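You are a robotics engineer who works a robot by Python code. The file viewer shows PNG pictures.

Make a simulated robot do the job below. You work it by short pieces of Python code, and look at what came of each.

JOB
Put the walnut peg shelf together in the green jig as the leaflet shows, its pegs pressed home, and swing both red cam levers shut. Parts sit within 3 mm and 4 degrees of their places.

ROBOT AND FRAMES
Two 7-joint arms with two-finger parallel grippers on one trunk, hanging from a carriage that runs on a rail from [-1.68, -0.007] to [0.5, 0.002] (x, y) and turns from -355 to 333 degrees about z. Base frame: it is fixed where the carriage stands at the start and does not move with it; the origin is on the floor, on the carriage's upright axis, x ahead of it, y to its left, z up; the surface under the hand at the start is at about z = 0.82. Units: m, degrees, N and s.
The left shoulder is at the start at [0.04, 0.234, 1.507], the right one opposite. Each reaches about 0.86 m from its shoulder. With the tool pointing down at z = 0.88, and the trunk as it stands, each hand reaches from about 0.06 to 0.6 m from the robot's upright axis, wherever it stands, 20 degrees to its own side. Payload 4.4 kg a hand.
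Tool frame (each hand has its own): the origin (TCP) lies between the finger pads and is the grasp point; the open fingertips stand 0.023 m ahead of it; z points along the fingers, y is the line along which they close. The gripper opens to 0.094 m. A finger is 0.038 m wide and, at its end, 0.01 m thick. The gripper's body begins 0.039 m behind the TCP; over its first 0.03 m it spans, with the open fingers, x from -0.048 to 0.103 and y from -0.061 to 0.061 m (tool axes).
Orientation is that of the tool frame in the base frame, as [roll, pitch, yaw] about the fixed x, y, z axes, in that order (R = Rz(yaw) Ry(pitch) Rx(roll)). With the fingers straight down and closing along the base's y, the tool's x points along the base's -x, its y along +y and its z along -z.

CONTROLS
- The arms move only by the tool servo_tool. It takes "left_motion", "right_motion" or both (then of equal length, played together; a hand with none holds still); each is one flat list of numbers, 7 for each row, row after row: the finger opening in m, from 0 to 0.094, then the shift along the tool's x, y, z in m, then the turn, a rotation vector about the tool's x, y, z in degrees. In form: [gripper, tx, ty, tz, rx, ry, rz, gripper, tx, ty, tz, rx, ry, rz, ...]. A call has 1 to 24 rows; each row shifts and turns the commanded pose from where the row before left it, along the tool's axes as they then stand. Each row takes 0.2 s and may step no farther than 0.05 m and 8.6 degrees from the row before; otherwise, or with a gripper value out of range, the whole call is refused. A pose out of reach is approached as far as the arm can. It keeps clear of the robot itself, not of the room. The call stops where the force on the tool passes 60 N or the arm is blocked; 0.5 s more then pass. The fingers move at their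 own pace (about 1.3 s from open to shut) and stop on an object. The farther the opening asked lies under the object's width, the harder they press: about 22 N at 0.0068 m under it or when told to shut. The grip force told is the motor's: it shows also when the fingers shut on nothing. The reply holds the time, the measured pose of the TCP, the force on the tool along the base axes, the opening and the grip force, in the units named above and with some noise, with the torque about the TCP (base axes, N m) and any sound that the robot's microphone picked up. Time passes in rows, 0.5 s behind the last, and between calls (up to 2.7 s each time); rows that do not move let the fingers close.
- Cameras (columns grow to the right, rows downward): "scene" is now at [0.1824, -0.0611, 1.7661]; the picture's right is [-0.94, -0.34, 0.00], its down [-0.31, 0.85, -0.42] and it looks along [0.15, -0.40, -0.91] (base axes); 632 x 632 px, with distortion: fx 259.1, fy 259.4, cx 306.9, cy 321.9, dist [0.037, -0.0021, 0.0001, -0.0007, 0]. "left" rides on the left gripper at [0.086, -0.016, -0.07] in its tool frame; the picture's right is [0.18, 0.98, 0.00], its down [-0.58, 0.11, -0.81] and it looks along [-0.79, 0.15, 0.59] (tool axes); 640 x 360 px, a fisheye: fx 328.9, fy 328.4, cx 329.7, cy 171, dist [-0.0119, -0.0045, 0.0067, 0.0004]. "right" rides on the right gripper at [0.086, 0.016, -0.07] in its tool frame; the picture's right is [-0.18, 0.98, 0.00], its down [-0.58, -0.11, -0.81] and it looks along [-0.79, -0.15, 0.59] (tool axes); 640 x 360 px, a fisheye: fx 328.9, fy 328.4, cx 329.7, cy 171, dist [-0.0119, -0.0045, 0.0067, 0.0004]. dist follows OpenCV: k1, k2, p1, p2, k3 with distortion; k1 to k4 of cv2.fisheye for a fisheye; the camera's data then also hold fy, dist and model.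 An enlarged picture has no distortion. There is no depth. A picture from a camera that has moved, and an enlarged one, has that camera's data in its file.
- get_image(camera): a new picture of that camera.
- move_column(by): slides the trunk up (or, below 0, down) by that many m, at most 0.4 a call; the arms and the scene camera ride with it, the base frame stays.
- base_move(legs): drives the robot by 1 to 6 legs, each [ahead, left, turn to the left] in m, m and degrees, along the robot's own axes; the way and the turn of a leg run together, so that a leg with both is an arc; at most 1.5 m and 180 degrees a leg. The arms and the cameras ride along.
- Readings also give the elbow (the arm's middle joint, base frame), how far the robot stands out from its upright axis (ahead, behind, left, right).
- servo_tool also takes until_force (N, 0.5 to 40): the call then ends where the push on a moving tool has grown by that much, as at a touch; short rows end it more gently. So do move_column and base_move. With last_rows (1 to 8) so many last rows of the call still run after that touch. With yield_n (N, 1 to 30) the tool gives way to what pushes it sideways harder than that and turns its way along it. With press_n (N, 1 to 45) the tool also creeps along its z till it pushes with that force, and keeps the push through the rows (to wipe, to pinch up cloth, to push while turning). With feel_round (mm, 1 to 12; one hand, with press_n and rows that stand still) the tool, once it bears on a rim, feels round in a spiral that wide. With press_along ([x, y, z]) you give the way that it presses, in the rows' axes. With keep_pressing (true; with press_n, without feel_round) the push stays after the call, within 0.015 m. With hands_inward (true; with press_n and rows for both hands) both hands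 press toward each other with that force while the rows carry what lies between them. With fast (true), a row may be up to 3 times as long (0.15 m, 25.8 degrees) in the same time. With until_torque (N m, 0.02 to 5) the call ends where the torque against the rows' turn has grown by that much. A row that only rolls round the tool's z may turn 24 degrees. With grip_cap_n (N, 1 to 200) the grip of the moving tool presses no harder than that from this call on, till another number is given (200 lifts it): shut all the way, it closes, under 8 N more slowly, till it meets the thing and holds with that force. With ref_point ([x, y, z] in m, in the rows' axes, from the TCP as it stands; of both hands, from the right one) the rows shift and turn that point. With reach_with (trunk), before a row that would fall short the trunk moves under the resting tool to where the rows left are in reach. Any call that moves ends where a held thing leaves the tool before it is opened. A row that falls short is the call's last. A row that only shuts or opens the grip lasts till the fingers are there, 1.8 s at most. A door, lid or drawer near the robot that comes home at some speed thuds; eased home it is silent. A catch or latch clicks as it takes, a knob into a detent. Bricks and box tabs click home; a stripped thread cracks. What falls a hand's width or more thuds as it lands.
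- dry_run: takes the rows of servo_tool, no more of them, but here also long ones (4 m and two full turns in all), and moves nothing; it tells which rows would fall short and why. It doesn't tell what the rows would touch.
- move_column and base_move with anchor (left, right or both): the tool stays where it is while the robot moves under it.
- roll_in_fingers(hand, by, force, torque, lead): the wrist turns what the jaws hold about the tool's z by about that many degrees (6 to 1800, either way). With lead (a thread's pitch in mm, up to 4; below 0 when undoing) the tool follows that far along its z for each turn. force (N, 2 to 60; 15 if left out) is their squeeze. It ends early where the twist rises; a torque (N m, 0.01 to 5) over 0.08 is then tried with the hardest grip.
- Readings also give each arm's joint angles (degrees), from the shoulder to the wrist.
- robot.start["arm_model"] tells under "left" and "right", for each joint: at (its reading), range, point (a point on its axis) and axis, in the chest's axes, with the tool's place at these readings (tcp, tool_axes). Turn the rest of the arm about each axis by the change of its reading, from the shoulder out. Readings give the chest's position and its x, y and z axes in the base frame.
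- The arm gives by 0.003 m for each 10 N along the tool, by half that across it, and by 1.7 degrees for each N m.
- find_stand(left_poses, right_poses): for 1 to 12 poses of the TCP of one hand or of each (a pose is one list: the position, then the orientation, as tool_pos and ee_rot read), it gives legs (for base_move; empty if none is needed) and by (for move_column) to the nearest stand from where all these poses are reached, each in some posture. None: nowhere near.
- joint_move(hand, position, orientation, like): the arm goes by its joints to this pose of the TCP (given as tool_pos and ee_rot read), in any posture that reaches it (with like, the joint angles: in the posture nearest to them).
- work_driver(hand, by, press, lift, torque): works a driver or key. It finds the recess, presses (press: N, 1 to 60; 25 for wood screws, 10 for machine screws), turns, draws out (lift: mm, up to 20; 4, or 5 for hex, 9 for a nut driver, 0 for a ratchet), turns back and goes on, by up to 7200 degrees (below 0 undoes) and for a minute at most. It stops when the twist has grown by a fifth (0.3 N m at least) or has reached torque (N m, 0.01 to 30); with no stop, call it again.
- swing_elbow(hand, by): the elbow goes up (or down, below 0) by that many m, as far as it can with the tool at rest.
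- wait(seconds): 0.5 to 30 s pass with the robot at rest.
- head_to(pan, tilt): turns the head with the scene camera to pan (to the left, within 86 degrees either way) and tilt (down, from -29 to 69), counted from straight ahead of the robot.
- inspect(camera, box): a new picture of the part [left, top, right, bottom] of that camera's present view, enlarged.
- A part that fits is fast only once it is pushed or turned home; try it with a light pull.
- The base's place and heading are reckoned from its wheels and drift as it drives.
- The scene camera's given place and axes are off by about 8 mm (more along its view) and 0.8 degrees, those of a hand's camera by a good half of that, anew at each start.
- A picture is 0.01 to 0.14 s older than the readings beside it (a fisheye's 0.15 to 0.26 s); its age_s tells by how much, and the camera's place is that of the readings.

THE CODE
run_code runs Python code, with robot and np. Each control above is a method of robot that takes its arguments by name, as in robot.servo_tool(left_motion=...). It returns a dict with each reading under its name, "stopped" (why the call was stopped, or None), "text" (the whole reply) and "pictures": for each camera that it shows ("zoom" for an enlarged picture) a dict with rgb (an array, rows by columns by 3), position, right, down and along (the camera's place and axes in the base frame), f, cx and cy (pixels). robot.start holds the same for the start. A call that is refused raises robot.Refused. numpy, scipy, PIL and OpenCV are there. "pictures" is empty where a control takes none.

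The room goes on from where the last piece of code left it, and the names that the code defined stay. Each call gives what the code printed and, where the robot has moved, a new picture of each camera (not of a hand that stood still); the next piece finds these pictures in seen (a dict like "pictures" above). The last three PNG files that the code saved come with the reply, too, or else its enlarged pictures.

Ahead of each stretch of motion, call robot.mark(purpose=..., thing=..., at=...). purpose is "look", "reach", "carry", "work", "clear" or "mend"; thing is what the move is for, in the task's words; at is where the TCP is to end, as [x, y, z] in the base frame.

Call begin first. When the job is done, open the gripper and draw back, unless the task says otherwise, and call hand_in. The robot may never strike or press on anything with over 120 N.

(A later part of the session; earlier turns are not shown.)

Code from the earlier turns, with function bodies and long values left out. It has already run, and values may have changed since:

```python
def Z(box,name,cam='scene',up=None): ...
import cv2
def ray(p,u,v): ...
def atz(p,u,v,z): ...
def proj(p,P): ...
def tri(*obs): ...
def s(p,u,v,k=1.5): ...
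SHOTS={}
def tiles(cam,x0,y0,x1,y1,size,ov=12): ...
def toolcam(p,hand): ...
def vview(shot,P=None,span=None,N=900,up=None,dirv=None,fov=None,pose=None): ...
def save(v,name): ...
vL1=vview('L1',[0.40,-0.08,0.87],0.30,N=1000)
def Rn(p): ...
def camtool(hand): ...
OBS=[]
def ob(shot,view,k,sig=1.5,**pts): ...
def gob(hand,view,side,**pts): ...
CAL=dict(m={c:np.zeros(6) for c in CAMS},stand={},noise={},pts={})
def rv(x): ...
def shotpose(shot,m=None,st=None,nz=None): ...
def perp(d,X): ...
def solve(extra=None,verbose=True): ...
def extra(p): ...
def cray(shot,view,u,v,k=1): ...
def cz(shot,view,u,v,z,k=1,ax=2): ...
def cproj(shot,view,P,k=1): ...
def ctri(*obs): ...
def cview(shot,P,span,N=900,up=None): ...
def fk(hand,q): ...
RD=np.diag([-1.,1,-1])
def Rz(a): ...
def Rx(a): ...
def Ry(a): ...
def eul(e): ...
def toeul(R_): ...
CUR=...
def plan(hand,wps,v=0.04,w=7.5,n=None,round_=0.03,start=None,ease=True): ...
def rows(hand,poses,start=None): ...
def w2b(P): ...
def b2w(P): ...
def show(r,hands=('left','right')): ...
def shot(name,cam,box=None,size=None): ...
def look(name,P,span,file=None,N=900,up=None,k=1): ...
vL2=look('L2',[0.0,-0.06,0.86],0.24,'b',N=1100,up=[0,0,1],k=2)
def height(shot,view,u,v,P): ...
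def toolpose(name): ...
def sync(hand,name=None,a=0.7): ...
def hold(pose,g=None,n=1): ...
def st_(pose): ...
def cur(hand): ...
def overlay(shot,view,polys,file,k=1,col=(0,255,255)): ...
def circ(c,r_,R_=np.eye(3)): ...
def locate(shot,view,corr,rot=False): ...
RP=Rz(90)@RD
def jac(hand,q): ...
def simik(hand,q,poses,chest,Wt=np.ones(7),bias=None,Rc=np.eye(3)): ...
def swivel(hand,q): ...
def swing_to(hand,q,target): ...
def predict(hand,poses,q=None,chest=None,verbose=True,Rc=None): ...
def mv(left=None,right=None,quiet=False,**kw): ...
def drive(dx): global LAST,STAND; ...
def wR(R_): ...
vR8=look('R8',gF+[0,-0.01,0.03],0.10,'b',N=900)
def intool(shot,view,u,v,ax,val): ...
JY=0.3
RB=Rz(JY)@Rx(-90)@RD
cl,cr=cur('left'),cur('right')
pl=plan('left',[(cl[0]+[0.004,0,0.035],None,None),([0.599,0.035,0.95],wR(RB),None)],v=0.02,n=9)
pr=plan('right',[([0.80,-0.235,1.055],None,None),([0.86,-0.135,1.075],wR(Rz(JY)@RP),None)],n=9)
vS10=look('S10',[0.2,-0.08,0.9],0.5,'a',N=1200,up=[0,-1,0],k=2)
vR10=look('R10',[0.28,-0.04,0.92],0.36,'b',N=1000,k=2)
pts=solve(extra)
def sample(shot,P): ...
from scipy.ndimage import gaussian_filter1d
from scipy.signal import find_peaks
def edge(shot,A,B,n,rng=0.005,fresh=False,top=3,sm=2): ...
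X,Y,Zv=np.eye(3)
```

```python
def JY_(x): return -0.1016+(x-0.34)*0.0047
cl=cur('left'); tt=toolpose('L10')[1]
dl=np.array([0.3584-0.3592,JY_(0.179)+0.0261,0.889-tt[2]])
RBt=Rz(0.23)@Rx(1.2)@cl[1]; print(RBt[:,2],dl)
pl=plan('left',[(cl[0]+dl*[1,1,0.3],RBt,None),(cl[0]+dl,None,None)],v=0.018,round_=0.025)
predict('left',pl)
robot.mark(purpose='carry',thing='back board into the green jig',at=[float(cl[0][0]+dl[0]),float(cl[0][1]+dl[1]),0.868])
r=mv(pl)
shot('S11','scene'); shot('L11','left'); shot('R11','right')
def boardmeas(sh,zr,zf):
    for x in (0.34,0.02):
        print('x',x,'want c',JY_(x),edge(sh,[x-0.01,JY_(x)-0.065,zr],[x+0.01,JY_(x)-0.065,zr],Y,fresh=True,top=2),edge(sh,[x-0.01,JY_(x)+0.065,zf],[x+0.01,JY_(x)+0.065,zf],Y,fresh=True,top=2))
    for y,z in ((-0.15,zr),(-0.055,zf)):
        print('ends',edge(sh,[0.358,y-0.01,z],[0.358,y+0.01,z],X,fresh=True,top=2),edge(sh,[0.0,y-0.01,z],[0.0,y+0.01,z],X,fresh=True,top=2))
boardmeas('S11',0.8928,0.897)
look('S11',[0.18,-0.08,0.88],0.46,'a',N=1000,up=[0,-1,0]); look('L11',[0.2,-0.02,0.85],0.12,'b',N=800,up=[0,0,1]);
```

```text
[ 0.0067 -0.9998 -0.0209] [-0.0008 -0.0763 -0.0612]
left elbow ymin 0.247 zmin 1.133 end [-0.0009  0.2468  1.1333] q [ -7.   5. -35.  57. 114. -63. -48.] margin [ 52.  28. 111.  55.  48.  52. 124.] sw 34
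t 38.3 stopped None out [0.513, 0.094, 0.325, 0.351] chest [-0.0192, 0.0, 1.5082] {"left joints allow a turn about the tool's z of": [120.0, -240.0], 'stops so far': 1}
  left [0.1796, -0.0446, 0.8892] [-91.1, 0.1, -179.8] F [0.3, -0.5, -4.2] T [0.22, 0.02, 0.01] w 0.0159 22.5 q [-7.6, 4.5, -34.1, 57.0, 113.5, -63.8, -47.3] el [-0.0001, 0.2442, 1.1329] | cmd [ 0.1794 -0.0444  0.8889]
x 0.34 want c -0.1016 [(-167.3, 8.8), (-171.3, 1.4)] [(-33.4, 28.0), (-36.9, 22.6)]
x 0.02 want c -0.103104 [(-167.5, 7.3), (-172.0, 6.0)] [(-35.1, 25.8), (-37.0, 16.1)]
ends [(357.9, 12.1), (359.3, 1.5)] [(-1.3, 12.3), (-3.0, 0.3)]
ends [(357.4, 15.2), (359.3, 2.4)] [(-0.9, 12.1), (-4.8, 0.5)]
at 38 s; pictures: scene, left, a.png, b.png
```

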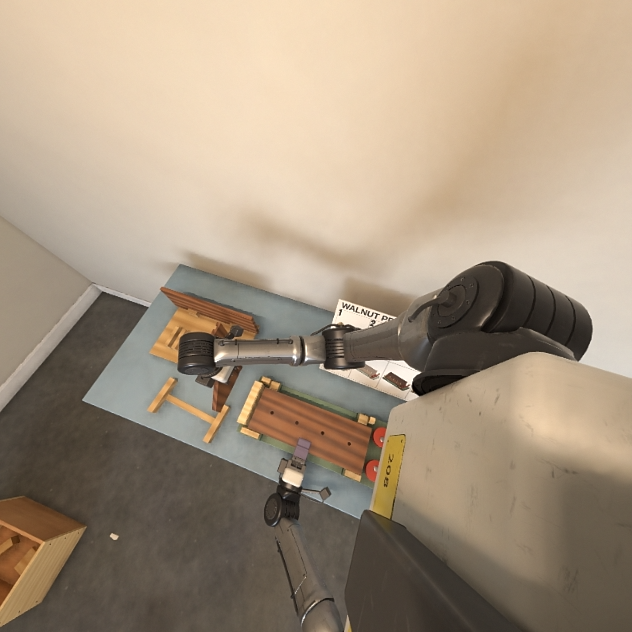

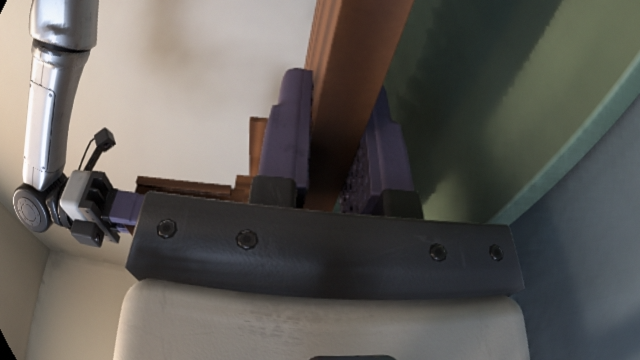

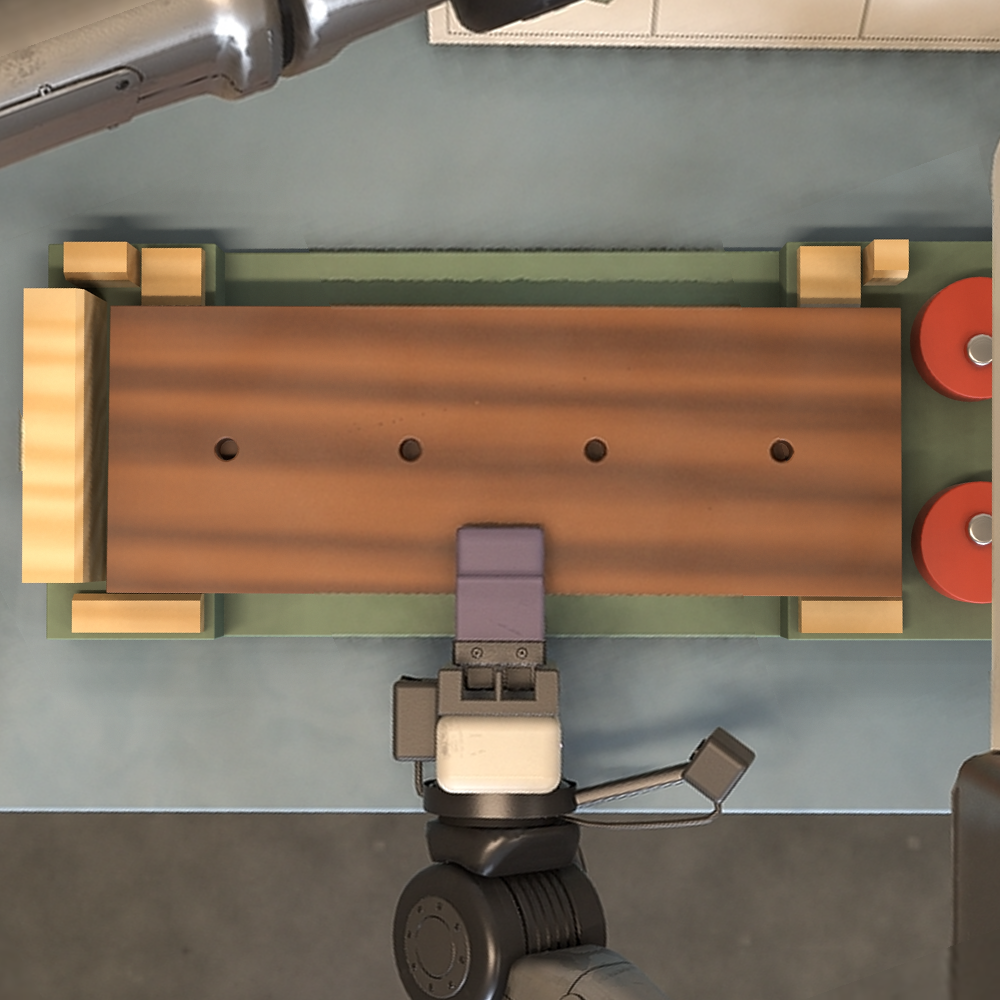

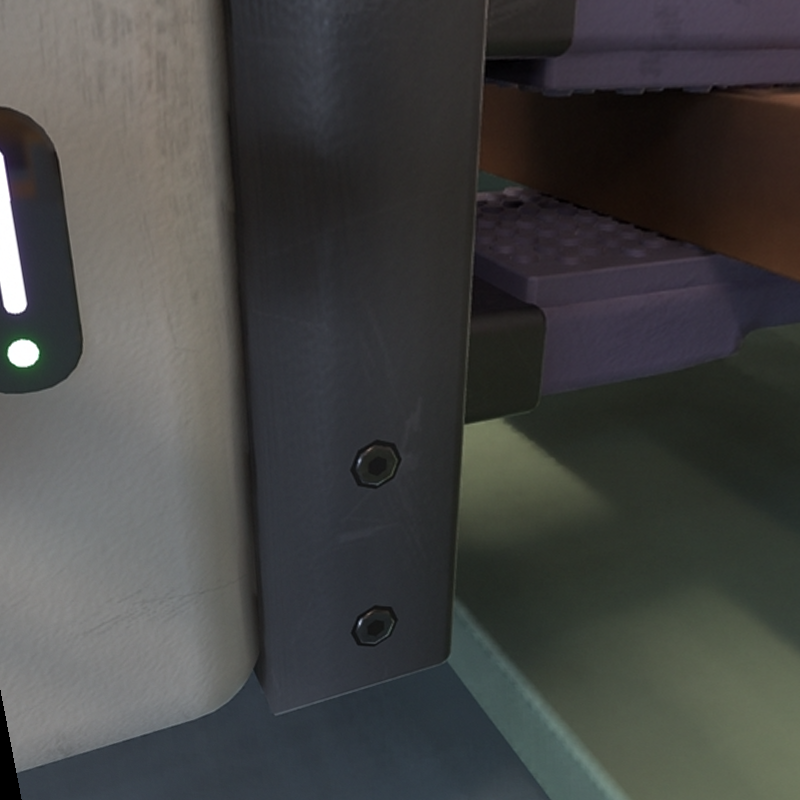

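```python
cl=cur('left')
Rb=Rz(0.23)@cl[1]
pl=plan('left',[(cl[0]+[0.0007,-0.0005,-0.005],Rb,None),(cl[0]+[0.0007,-0.0005,-0.021],None,None)],v=0.003,round_=0.002)
r=mv(pl,until_force=7)
shot('S12','scene'); shot('L12','left'); shot('R12','right')
boardmeas('S12',0.876,0.877)
look('S12',[0.18,-0.08,0.88],0.46,'a',N=1000,up=[0,-1,0]); look('L12',[0.19,-0.02,0.84],0.12,'b',N=800,up=[0,0,1]); vR12=look('R12',[0.34,-0.06,0.87],0.16,'c',N=800)
```

```text
t 40.4 stopped None out [0.513, 0.094, 0.306, 0.351] chest [-0.0191, 0.0, 1.5082] {"left joints allow a turn about the tool's z of": [120.0, -240.0], 'stops so far': 1}
  left [0.1803, -0.0445, 0.8693] [-90.3, 0.1, -179.5] F [0.4, 0.2, -1.4] T [-0.21, 0.14, -0.07] w 0.0159 21.8 q [-4.8, 1.7, -32.6, 47.3, 115.0, -67.3, -53.1] el [0.0129, 0.2263, 1.131] | cmd [ 0.1801 -0.0449  0.8679]
x 0.34 want c -0.1016 [(-169.5, 17.2), (-166.5, 14.5)] [(-32.5, 30.9), (-36.1, 22.5)]
x 0.02 want c -0.103104 [(-171.2, 19.8), (-168.8, 15.2)] [(-38.2, 34.7), (-34.2, 31.6)]
ends [(359.4, 8.5), (362.8, 1.5)] [(0.9, 9.6), (-0.7, 0.8)]
ends [(358.7, 10.7), (362.3, 3.8)] [(0.3, 11.6), (-1.6, 1.2)]
at 40 s; pictures: scene, left, a.png, b.png, c.png
```

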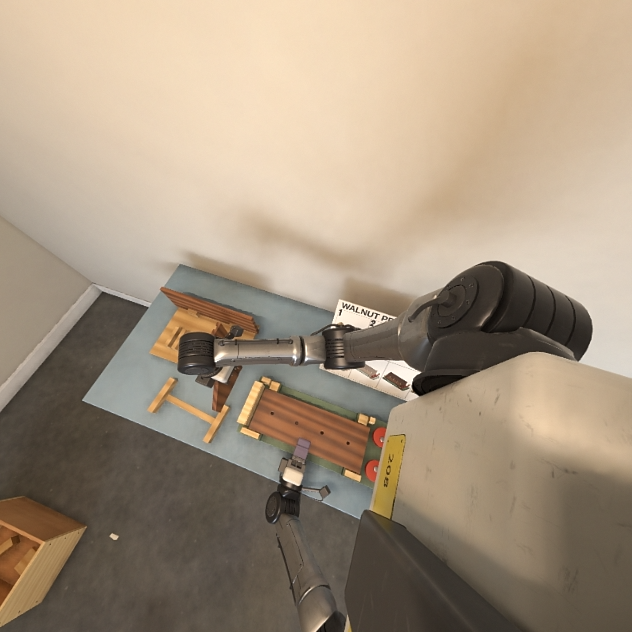

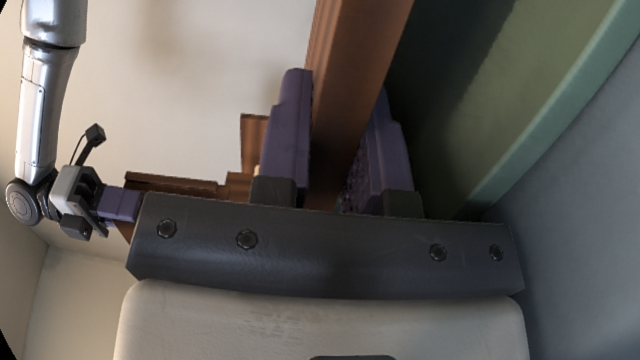

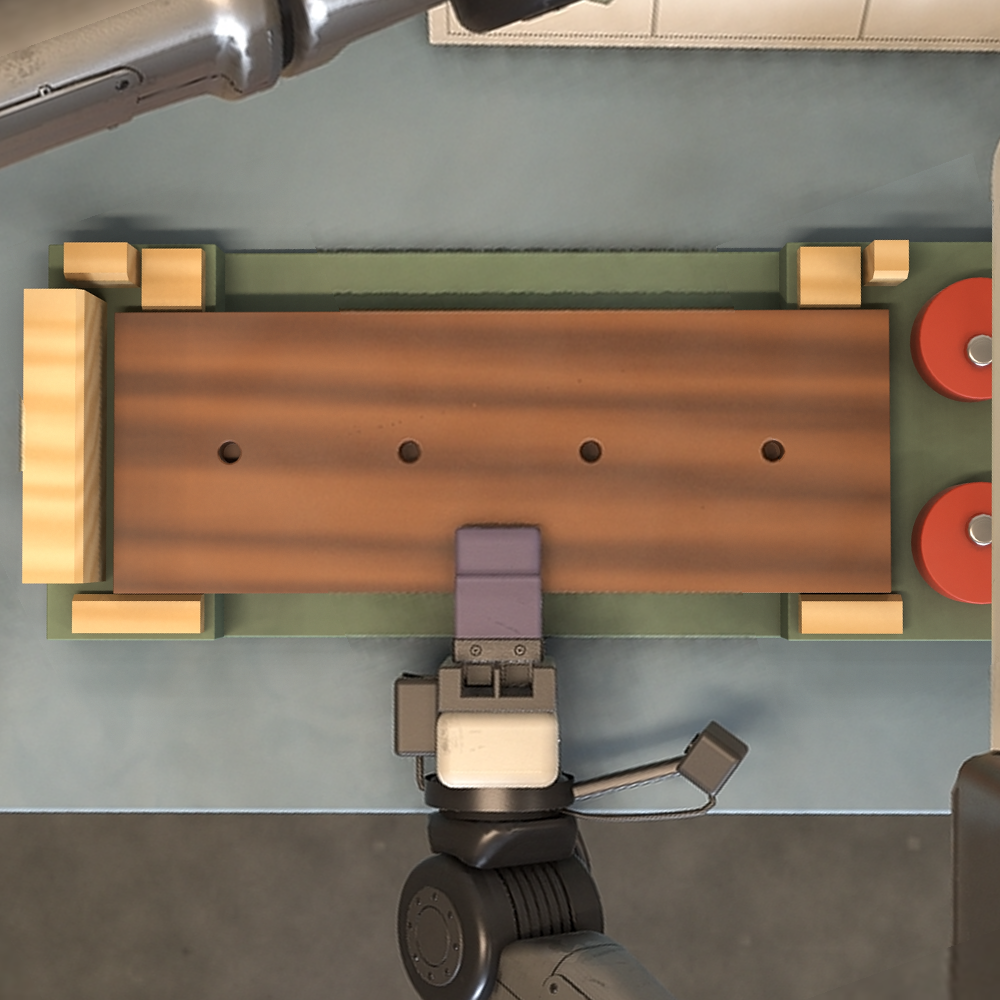

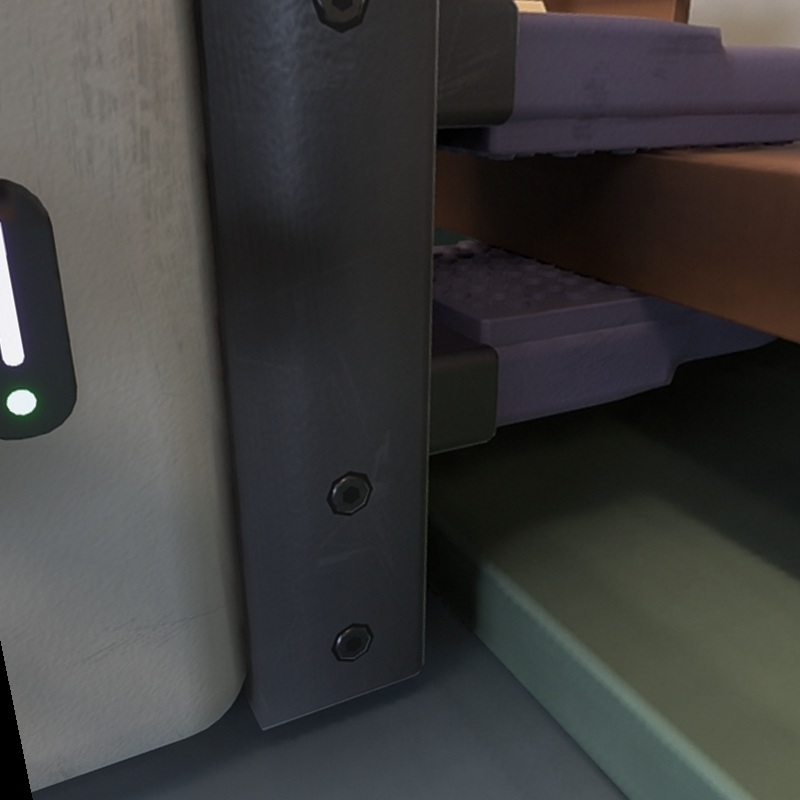

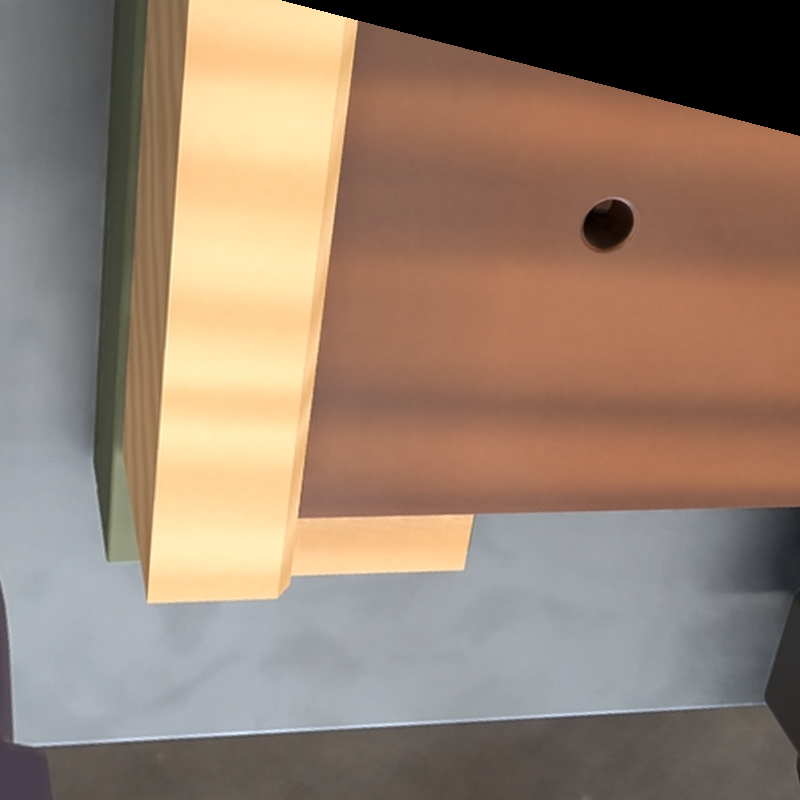

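```python
for y in (-0.15,-0.1,-0.055):
    print(y,edge('S12',[0.3665,y-0.01,0.86],[0.3665,y+0.01,0.86],X,rng=0.003,fresh=True,top=2),edge('S12',[0.358,y-0.01,0.876],[0.358,y+0.01,0.876],X,top=1))
print('cams',edge('S12',[-0.011,-0.158,0.883],[-0.011,-0.154,0.883],X,fresh=True),edge('S12',[-0.011,-0.063,0.883],[-0.011,-0.059,0.883],X,fresh=True))
print('cam top',height('L2',vL2,562,451,pts['piv2']+[0.022,0.025,0]),height('L2',vL2,716,446,pts['piv2']))
va=look('S12',[0.355,-0.105,0.87],0.19,'a',N=900,up=[0,-1,0])
vb=look('S12',[0.44,-0.11,0.98],0.19,'b',N=900,up=[0,-1,0])
vc=look('L12',[0.44,-0.14,1.0],0.2,'c',N=900,up=[0,0,1])
```

```text
-0.15 [(369.0, 4.8), (366.6, 3.0)] [(359.4, 8.5)]
-0.1 [(369.1, 5.5), (366.3, 3.0)] [(359.1, 7.8)]
-0.055 [(369.2, 4.6), (366.1, 3.8)] [(358.9, 10.6)]
cams [(-11.9, 9.3), (-7.6, 5.5), (-10.1, 1.9)] [(-12.5, 10.9), (-7.9, 8.2), (-10.7, 2.1)]
cam top [-0.019  -0.0438  0.8814] [-0.0399 -0.0679  0.8823]
at 40 s; pictures: a.png, b.png, c.png
```

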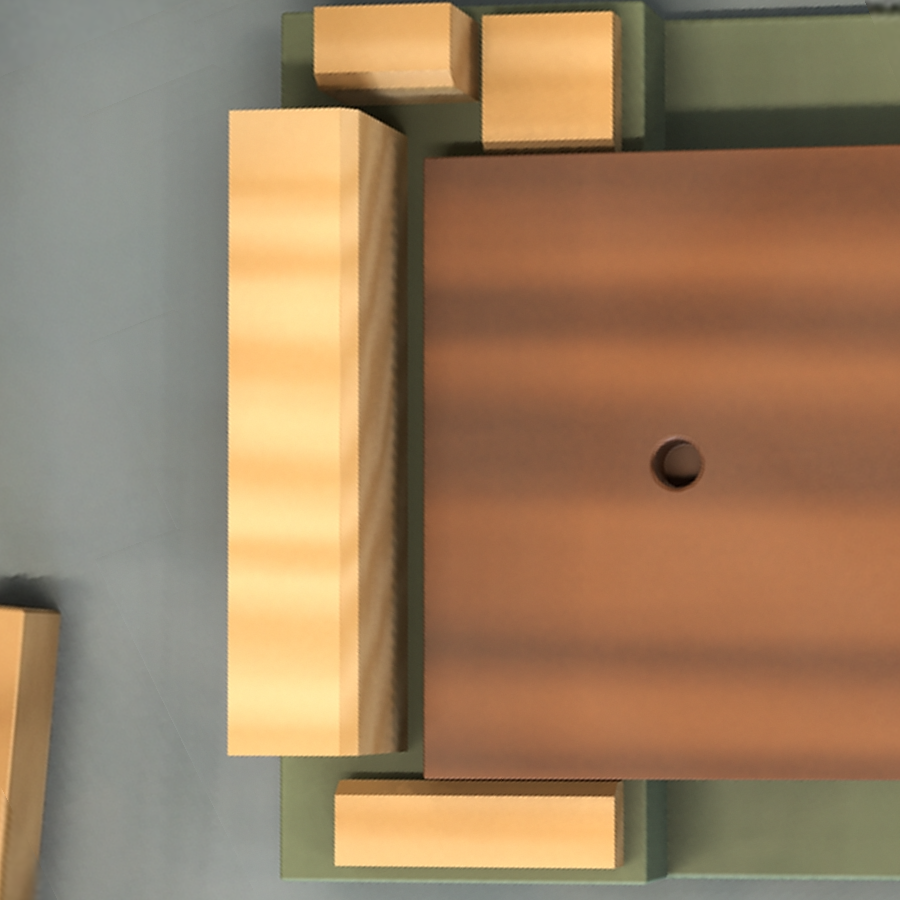

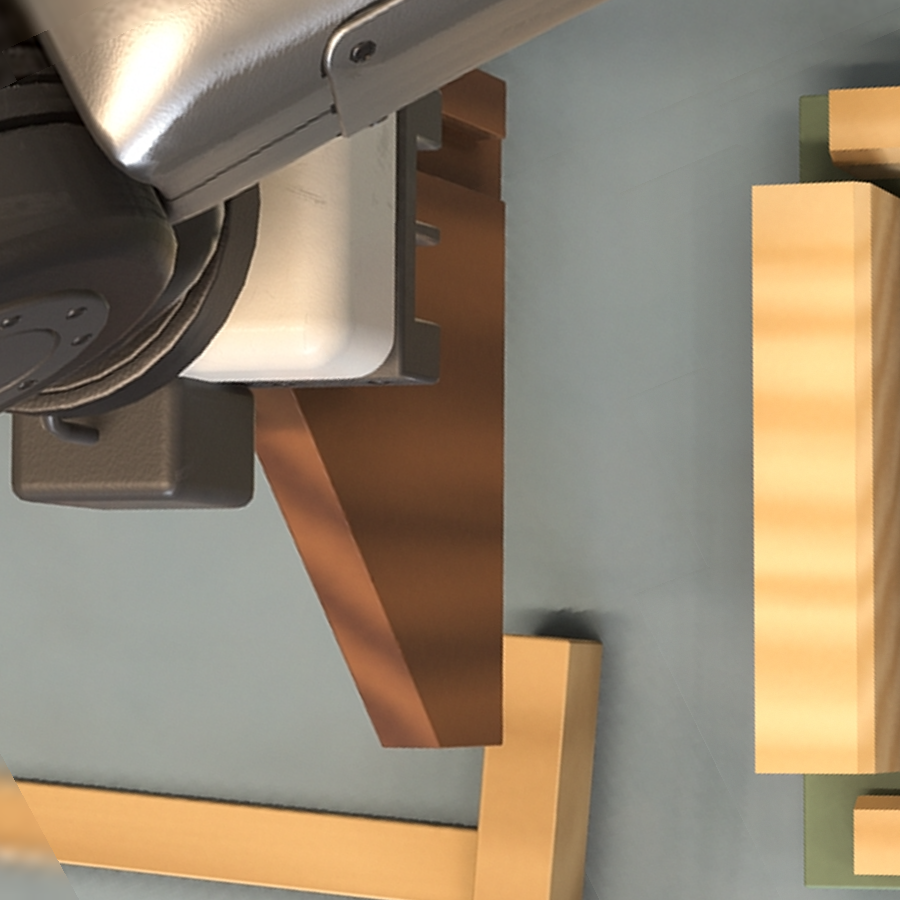

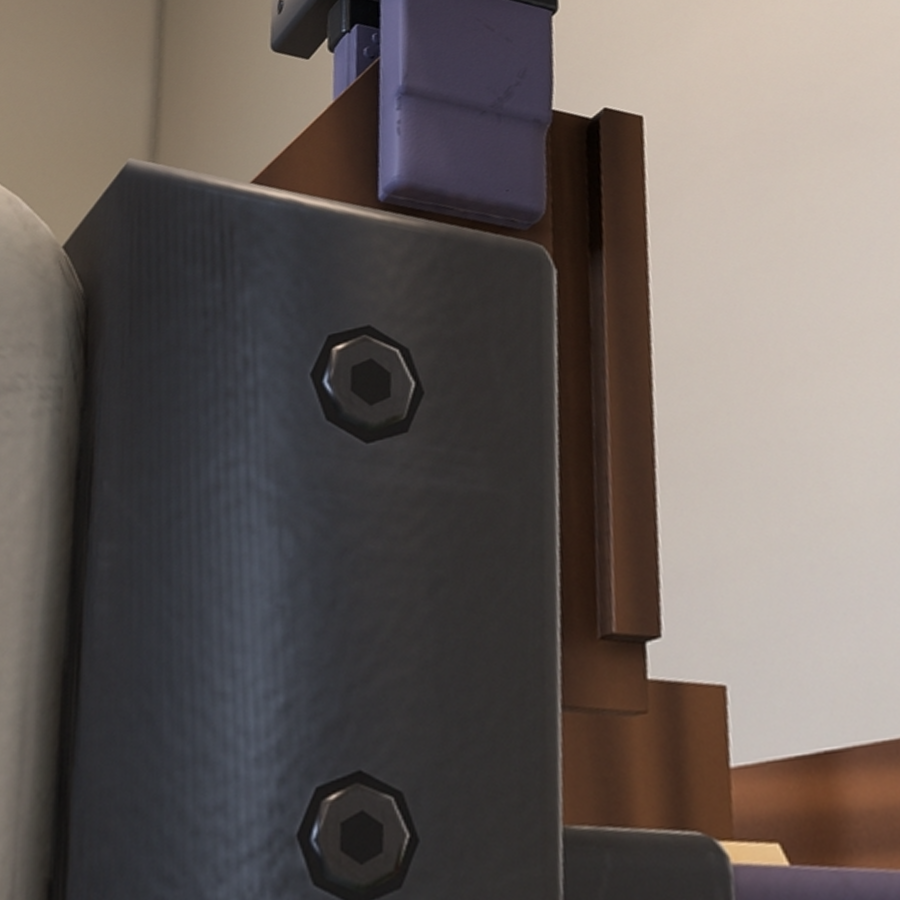

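```python
def intool2(shot,view,u,v,ax,val,tshot):
    Rt,tt=toolpose(tshot); o,d=cray(shot,view,u,v); o=Rt.T@(o-tt); d=Rt.T@d; return o+d*(val-o[ax])/d[ax]
print('S',[intool2('S12',vb,u,v,1,0.0063,'R12') for u,v in ((503,745),(506,82),(439,747))],[intool2('S12',vb,u,v,2,0.1165,'R12') for u,v in ((503,745),(506,82))])
print('L',[intool2('L12',vc,u,v,1,yy,'R12') for u,v,yy in ((643,116,0.0063),(661,637,0.0063),(648,712,-0.0003))])
print('tri',ctri(('S12',vb,506,82),('L12',vc,661,637)),toolpose('R12'))
cl=cur('left'); p1=cl[0]+[-0.0016,0,0]
pl=[(cl[0]+[-0.0008,0,0],cl[1],0.0),(p1,cl[1],0.0),(p1,cl[1],0.0),(p1,cl[1],0.029)]
pl+=plan('left',[(p1+[0,0.045,0.003],None,0.029),(p1+[0,0.075,0.025],None,0.032),(p1+[0,0.11,0.04],None,0.06)],start=st_(pl[-1]),v=0.02,round_=0.01)
sync('right','R12'); cr=cur('right')
pr=hold(cr,n=len(pl)-7)+plan('right',[(w2b([0.358,-0.1285,1.06]),wR(Rz(0.27)@RP),None)],n=7)
predict('right',pr)
robot.mark(purpose='clear',thing='back board in the green jig',at=list(map(float,pl[-1][0])))
r=mv(pl,pr)
shot('S13','scene'); shot('L13','left'); shot('R13','right')
boardmeas('S13',0.876,0.876)
va=look('S13',[0.355,-0.105,0.92],0.2,'a',N=900,up=[0,-1,0])
vb=look('L13',[0.36,-0.09,0.92],0.17,'b',N=1000,up=[0,0,1],k=2)
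vc=look('R13',[0.36,-0.07,0.91],0.12,'c',N=800)
```

```text
S [array([-0.0919,  0.0063,  0.1193]), array([0.0518, 0.0063, 0.118 ]), array([-0.0918,  0.0063,  0.0784])] [array([-0.0918,  0.0073,  0.1165]), array([0.0516, 0.0068, 0.1165])]
L [array([ 0.0508,  0.0063, -0.0151]), array([0.0515, 0.0063, 0.1144]), array([ 0.0516, -0.0003,  0.1304])]
tri (array([ 0.4342, -0.1905,  0.9611]), array([0.0002, 0.0002])) (array([[-0.0039, -1.    , -0.0003],
       [-1.    ,  0.0039,  0.0018],
       [-0.0018,  0.0003, -1.    ]]), array([ 0.4418, -0.1396,  1.0757]))
right elbow ymin -0.293 zmin 1.143 end [ 0.0867 -0.2934  1.1431] q [   6.   11.  -29.  110.   14. -109.  -58.] margin [ 72.  32. 118.  34. 147.   6. 110.] sw 28
t 43.7 stopped None out [0.431, 0.095, 0.404, 0.365] chest [-0.0191, -0.0001, 1.5078] {"left joints allow a turn about the tool's z of": [130.0, -230.0], "right joints allow a turn about the tool's z of": [80.0, -190.0], 'stops so far': 1}
  left [0.1806, 0.0652, 0.9076] [-91.3, 0.3, -179.7] F [-0.9, -0.8, 0.6] T [0.02, 0.01, 0.02] w 0.0598 0.1 q [-12.2, 16.6, -30.3, 68.4, 117.6, -68.5, -43.6] el [-0.0259, 0.3268, 1.147] | cmd [0.1785 0.0651 0.9079]
  right [0.3585, -0.128, 1.0608] [179.9, 0.0, -89.7] F [-0.6, -0.1, -2.1] T [-0.02, 0.0, 0.05] w 0.0127 21.6 q [6.5, 11.6, -29.3, 110.1, 14.2, -109.6, -57.0] el [0.0916, -0.2962, 1.1421] | cmd [ 0.3579 -0.1286  1.06  ]
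x 0.34 want c -0.1016 [(-169.8, 16.3), (-166.6, 10.4)] [(-32.8, 31.7), (-36.1, 13.5)]
x 0.02 want c -0.103104 [(-171.5, 19.3), (-169.0, 15.6)] [(-38.5, 34.3), (-34.6, 33.5)]
ends [(359.8, 8.5), (361.5, 0.8)] [(1.2, 9.5), (-0.2, 0.8)]
ends [(359.0, 9.5), (362.8, 1.6)] [(0.5, 11.7), (-1.2, 1.2)]
at 44 s; pictures: scene, right, left, a.png, b.png, c.png
```

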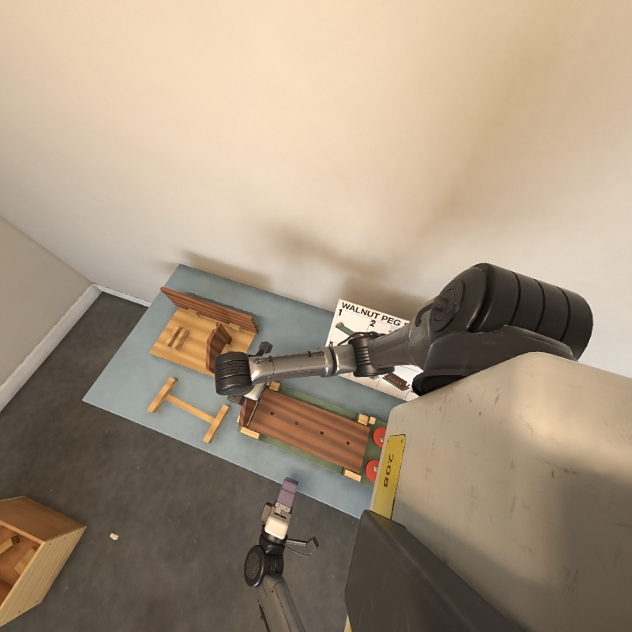

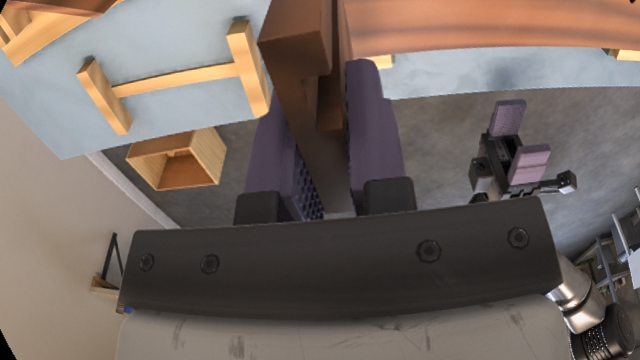

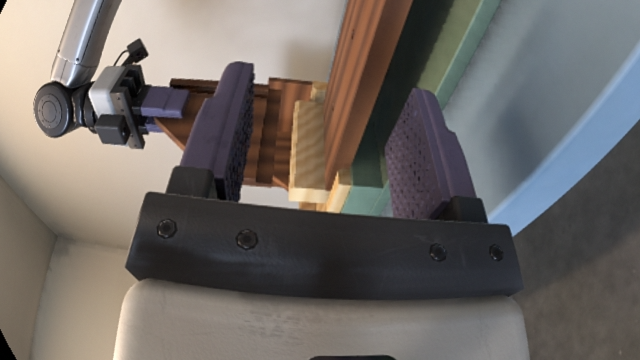

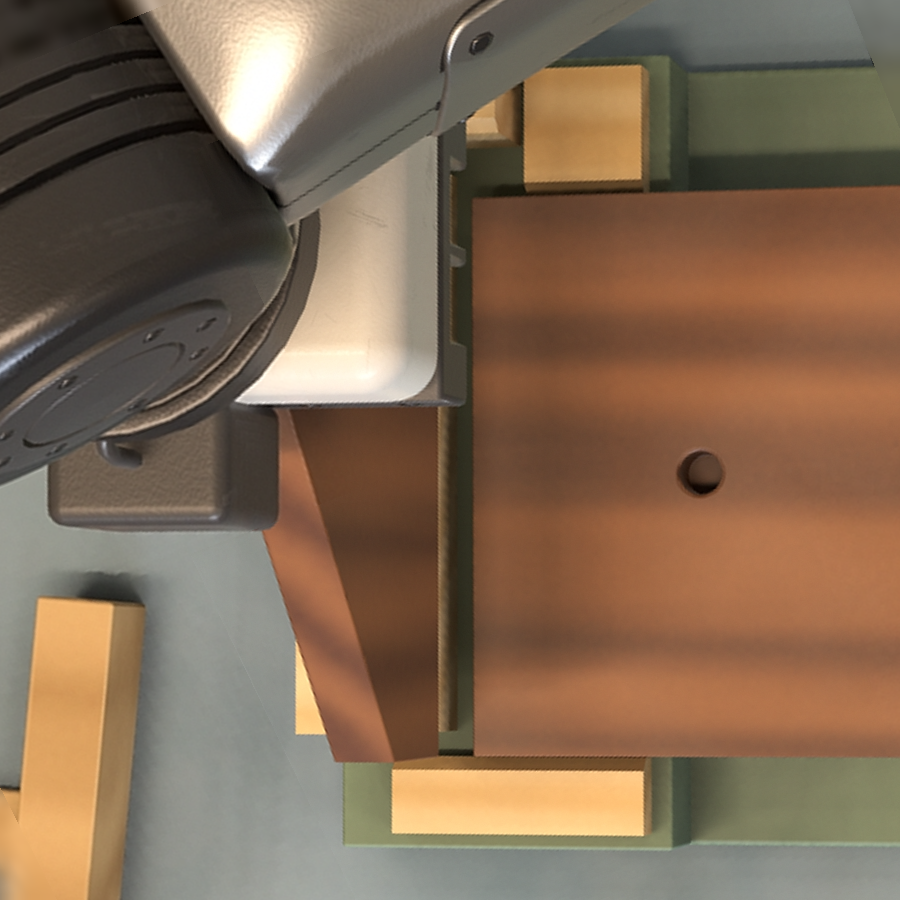

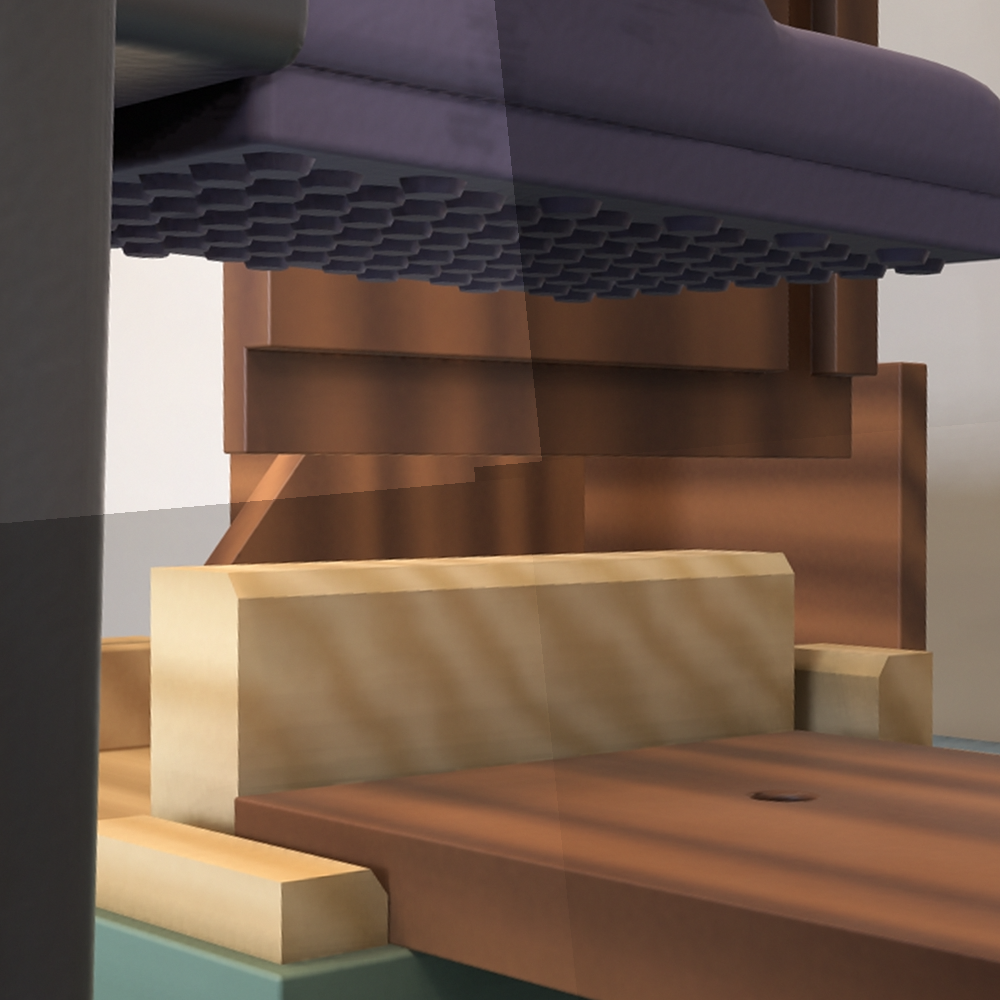

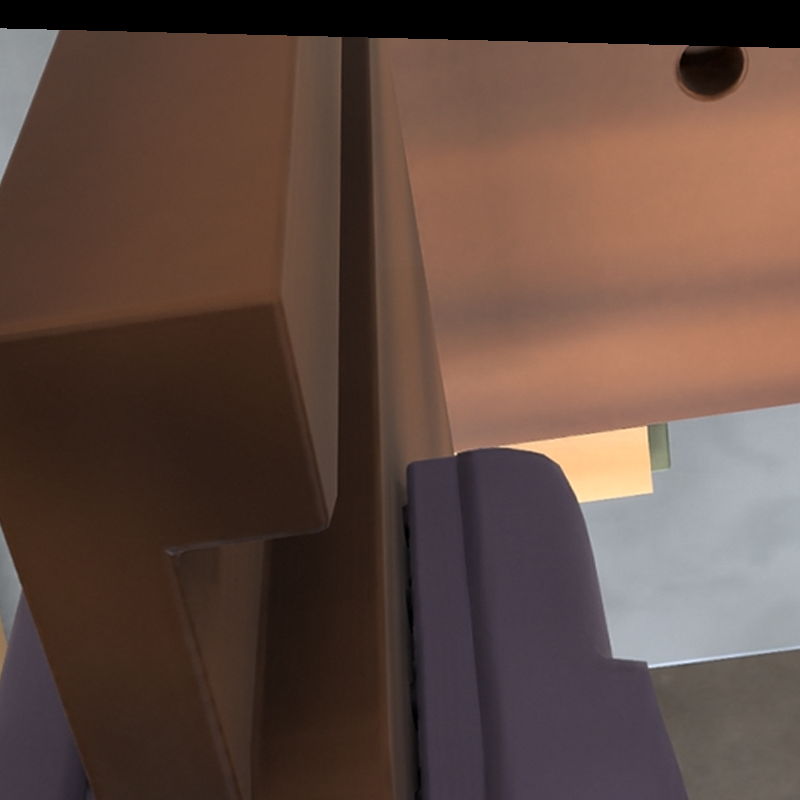

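```python
ob('S13',va,1,fTOF=(295,734),jLF=(343,846),rLo1=(392,833),rLo2=(644,836),jLFi=(670,848),jLRi=(670,57),k1=(701,472.5),m2sh=(439,756),fBIF=(458,730))
ob('L13',vb,1,fTOF=(151,568),rLo2=(282,882),jLFi=(280,979),k1=(784,796),m2sh=(272,346),sNtr=(927,364) )
OBS[:]=[x for x in OBS if not (x[0]=='L13' and x[1]=='sNtr')]
ob('L13',vb,1,shNR=(927,364),shNF=(901,363))
ob('R12',vR12,1,fTOF=(147,603),jLF=(107,562),rLo2=(464,570),k1=(608,224))
pts=solve(extra); print(pts['k1'],pts['m2sh'],CAL['noise']['L13'],CAL['noise']['S13'])
m=pts['m2sh']
print('front',[cz('L13',vb,u,v,m[1],ax=1) for u,v in ((224,453),(247,454),(246,348),(272,346))])
print('rear',[cz('L13',vb,u,v,m[1]-0.1434,ax=1) for u,v in ((852,458),(877,376))])
print('fence',[cz('L13',vb,u,v,pts['fTOF'][1],ax=1) for u,v in ((151,568),(227,572),(238,599))],cz('L13',vb,794,574,pts['fTOR'][1],ax=1))
print('board',cz('L13',vb,235,798,-0.0361,ax=1))
print('shoulder edge',[edge('S13',[m[0],y-0.008,m[2]],[m[0],y+0.008,m[2]],X,rng=0.002,fresh=True,top=1) for y in (-0.05,-0.075,-0.1)])
print('fence',[edge('S13',[0.3665,y-0.008,0.86],[0.3665,y+0.008,0.86],X,rng=0.0015,fresh=True,top=1) for y in (-0.055,-0.1)])
print(toolpose('R13'),CUR['right']['p'])
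save(vb,'a')
```

```text
scene [-1.6833  5.2901  8.7441] [ 0.0218 -0.5234 -0.0457] sd [0.8681 1.3125 1.3806] [0.0843 0.0506 0.0442]
left [ 0.4419  2.9436 -5.9419] [ 0.5005  0.2406 -0.0389] sd [0.2762 0.4094 0.6418] [0.0554 0.0645 0.0505]
right [-1.3761  1.8969  3.7849] [-0.2297 -0.1099  0.0073] sd [0.2515 0.4141 0.5832] [0.0748 0.0619 0.0428]
stands {0: array([0., 0., 0.]), 1: array([ 0.001 ,  0.0001, -0.0002]), 2: array([-0.0012,  0.0005, -0.0003]), 3: array([-0.0003, -0.0003,  0.0008])} tp [0.0185 0.0475 0.0228]
rms 0.5193528228188193 0.30744375570810695
outl []
[ 0.3054 -0.1019  0.8756] [ 0.3511 -0.038   0.9444] [-0.0002  0.0001  0.0008  0.0001 -0.0001 -0.0002] [-0.0001 -0.0001 -0.     -0.      0.      0.    ]
front [array([ 0.3643, -0.038 ,  0.9283]), array([ 0.3578, -0.038 ,  0.9281]), array([ 0.3581, -0.038 ,  0.9444]), array([ 0.3511, -0.038 ,  0.9444])]
rear [array([ 0.359 , -0.1814,  0.9283]), array([ 0.3528, -0.1814,  0.9444])]
fence [array([ 0.3921, -0.0416,  0.9093]), array([ 0.369 , -0.0416,  0.9095]), array([ 0.3658, -0.0416,  0.9054])] [ 0.3668 -0.1732  0.9053]
board [ 0.3583 -0.0361  0.8755]
shoulder edge [[(351.4, 13.5)], [(351.6, 13.3)], [(351.8, 12.3)]]
fence [[(366.2, 2.3)], [(366.5, 1.0)]]
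(array([[ 0.0037, -1.    , -0.0009],
       [-1.    , -0.0037,  0.0018],
       [-0.0018,  0.0009, -1.    ]]), array([ 0.3584, -0.1283,  1.0604])) [ 0.3579 -0.1286  1.06  ]
at 44 s; pictures: a.png
```

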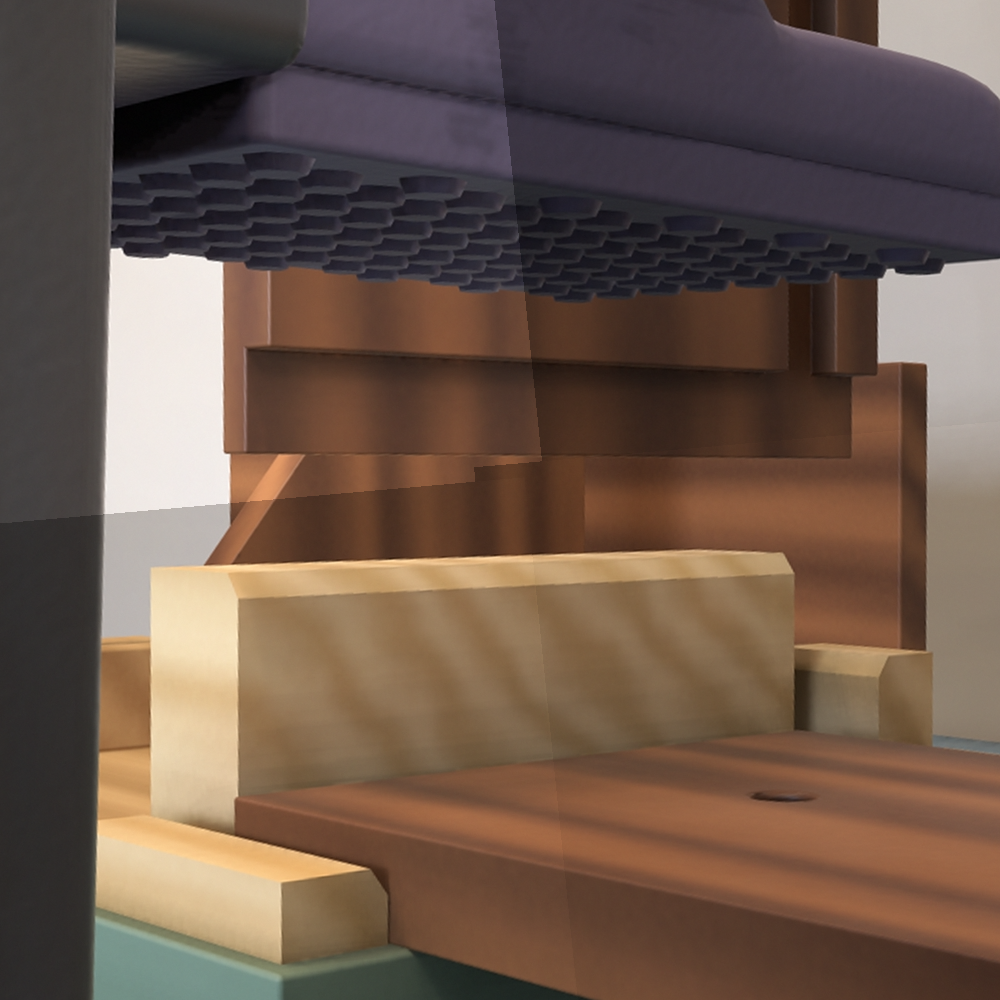

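```python
cr=cur('right'); R0_=Rz(-0.1)@cr[1]; R1_=Ry(-1.5)@R0_; b=cr[0]+[0,0.0017,0]
def zb(z): return np.array([0,0,z-0.9282])
pr=plan('right',[(b+zb(0.902),R0_,None)],n=5,ease=False)
pr+=plan('right',[(b+zb(0.886),R1_,None),(b+zb(0.869),R1_,None),(b+zb(0.8595)+[0.0012,0,0],R0_,None)],start=st_(pr[-1]),v=0.0032,round_=0.001,ease=False)
robot.mark(purpose='carry',thing='fence-end side into the green jig',at=list(map(float,pr[-1][0])))
print(len(pr)); r=mv(right=pr,until_force=6)
shot('S14','scene'); shot('L14','left'); shot('R14','right')
va=look('S14',[0.355,-0.105,0.9],0.2,'a',N=800,up=[0,-1,0])
vb=look('L14',[0.36,-0.09,0.90],0.17,'b',N=1000,up=[0,0,1],k=2)
print(toolpose('R14')[1])
```

```text
19
t 48.0 stopped None out [0.431, 0.095, 0.404, 0.363] chest [-0.0191, -0.0001, 1.5078] {"right joints allow a turn about the tool's z of": [80.0, -180.0], 'stops so far': 1}
  right [0.3594, -0.1272, 0.9932] [-179.7, -0.1, -89.8] F [0.3, -0.4, -1.9] T [-0.1, -0.08, -0.02] w 0.0127 22.6 q [4.6, 11.2, -30.3, 99.9, 12.0, -97.7, -58.7] el [0.0761, -0.2899, 1.1398] | cmd [ 0.3591 -0.1269  0.9913]
[ 0.3587 -0.127   0.9933]
at 48 s; pictures: scene, right, a.png, b.png
```

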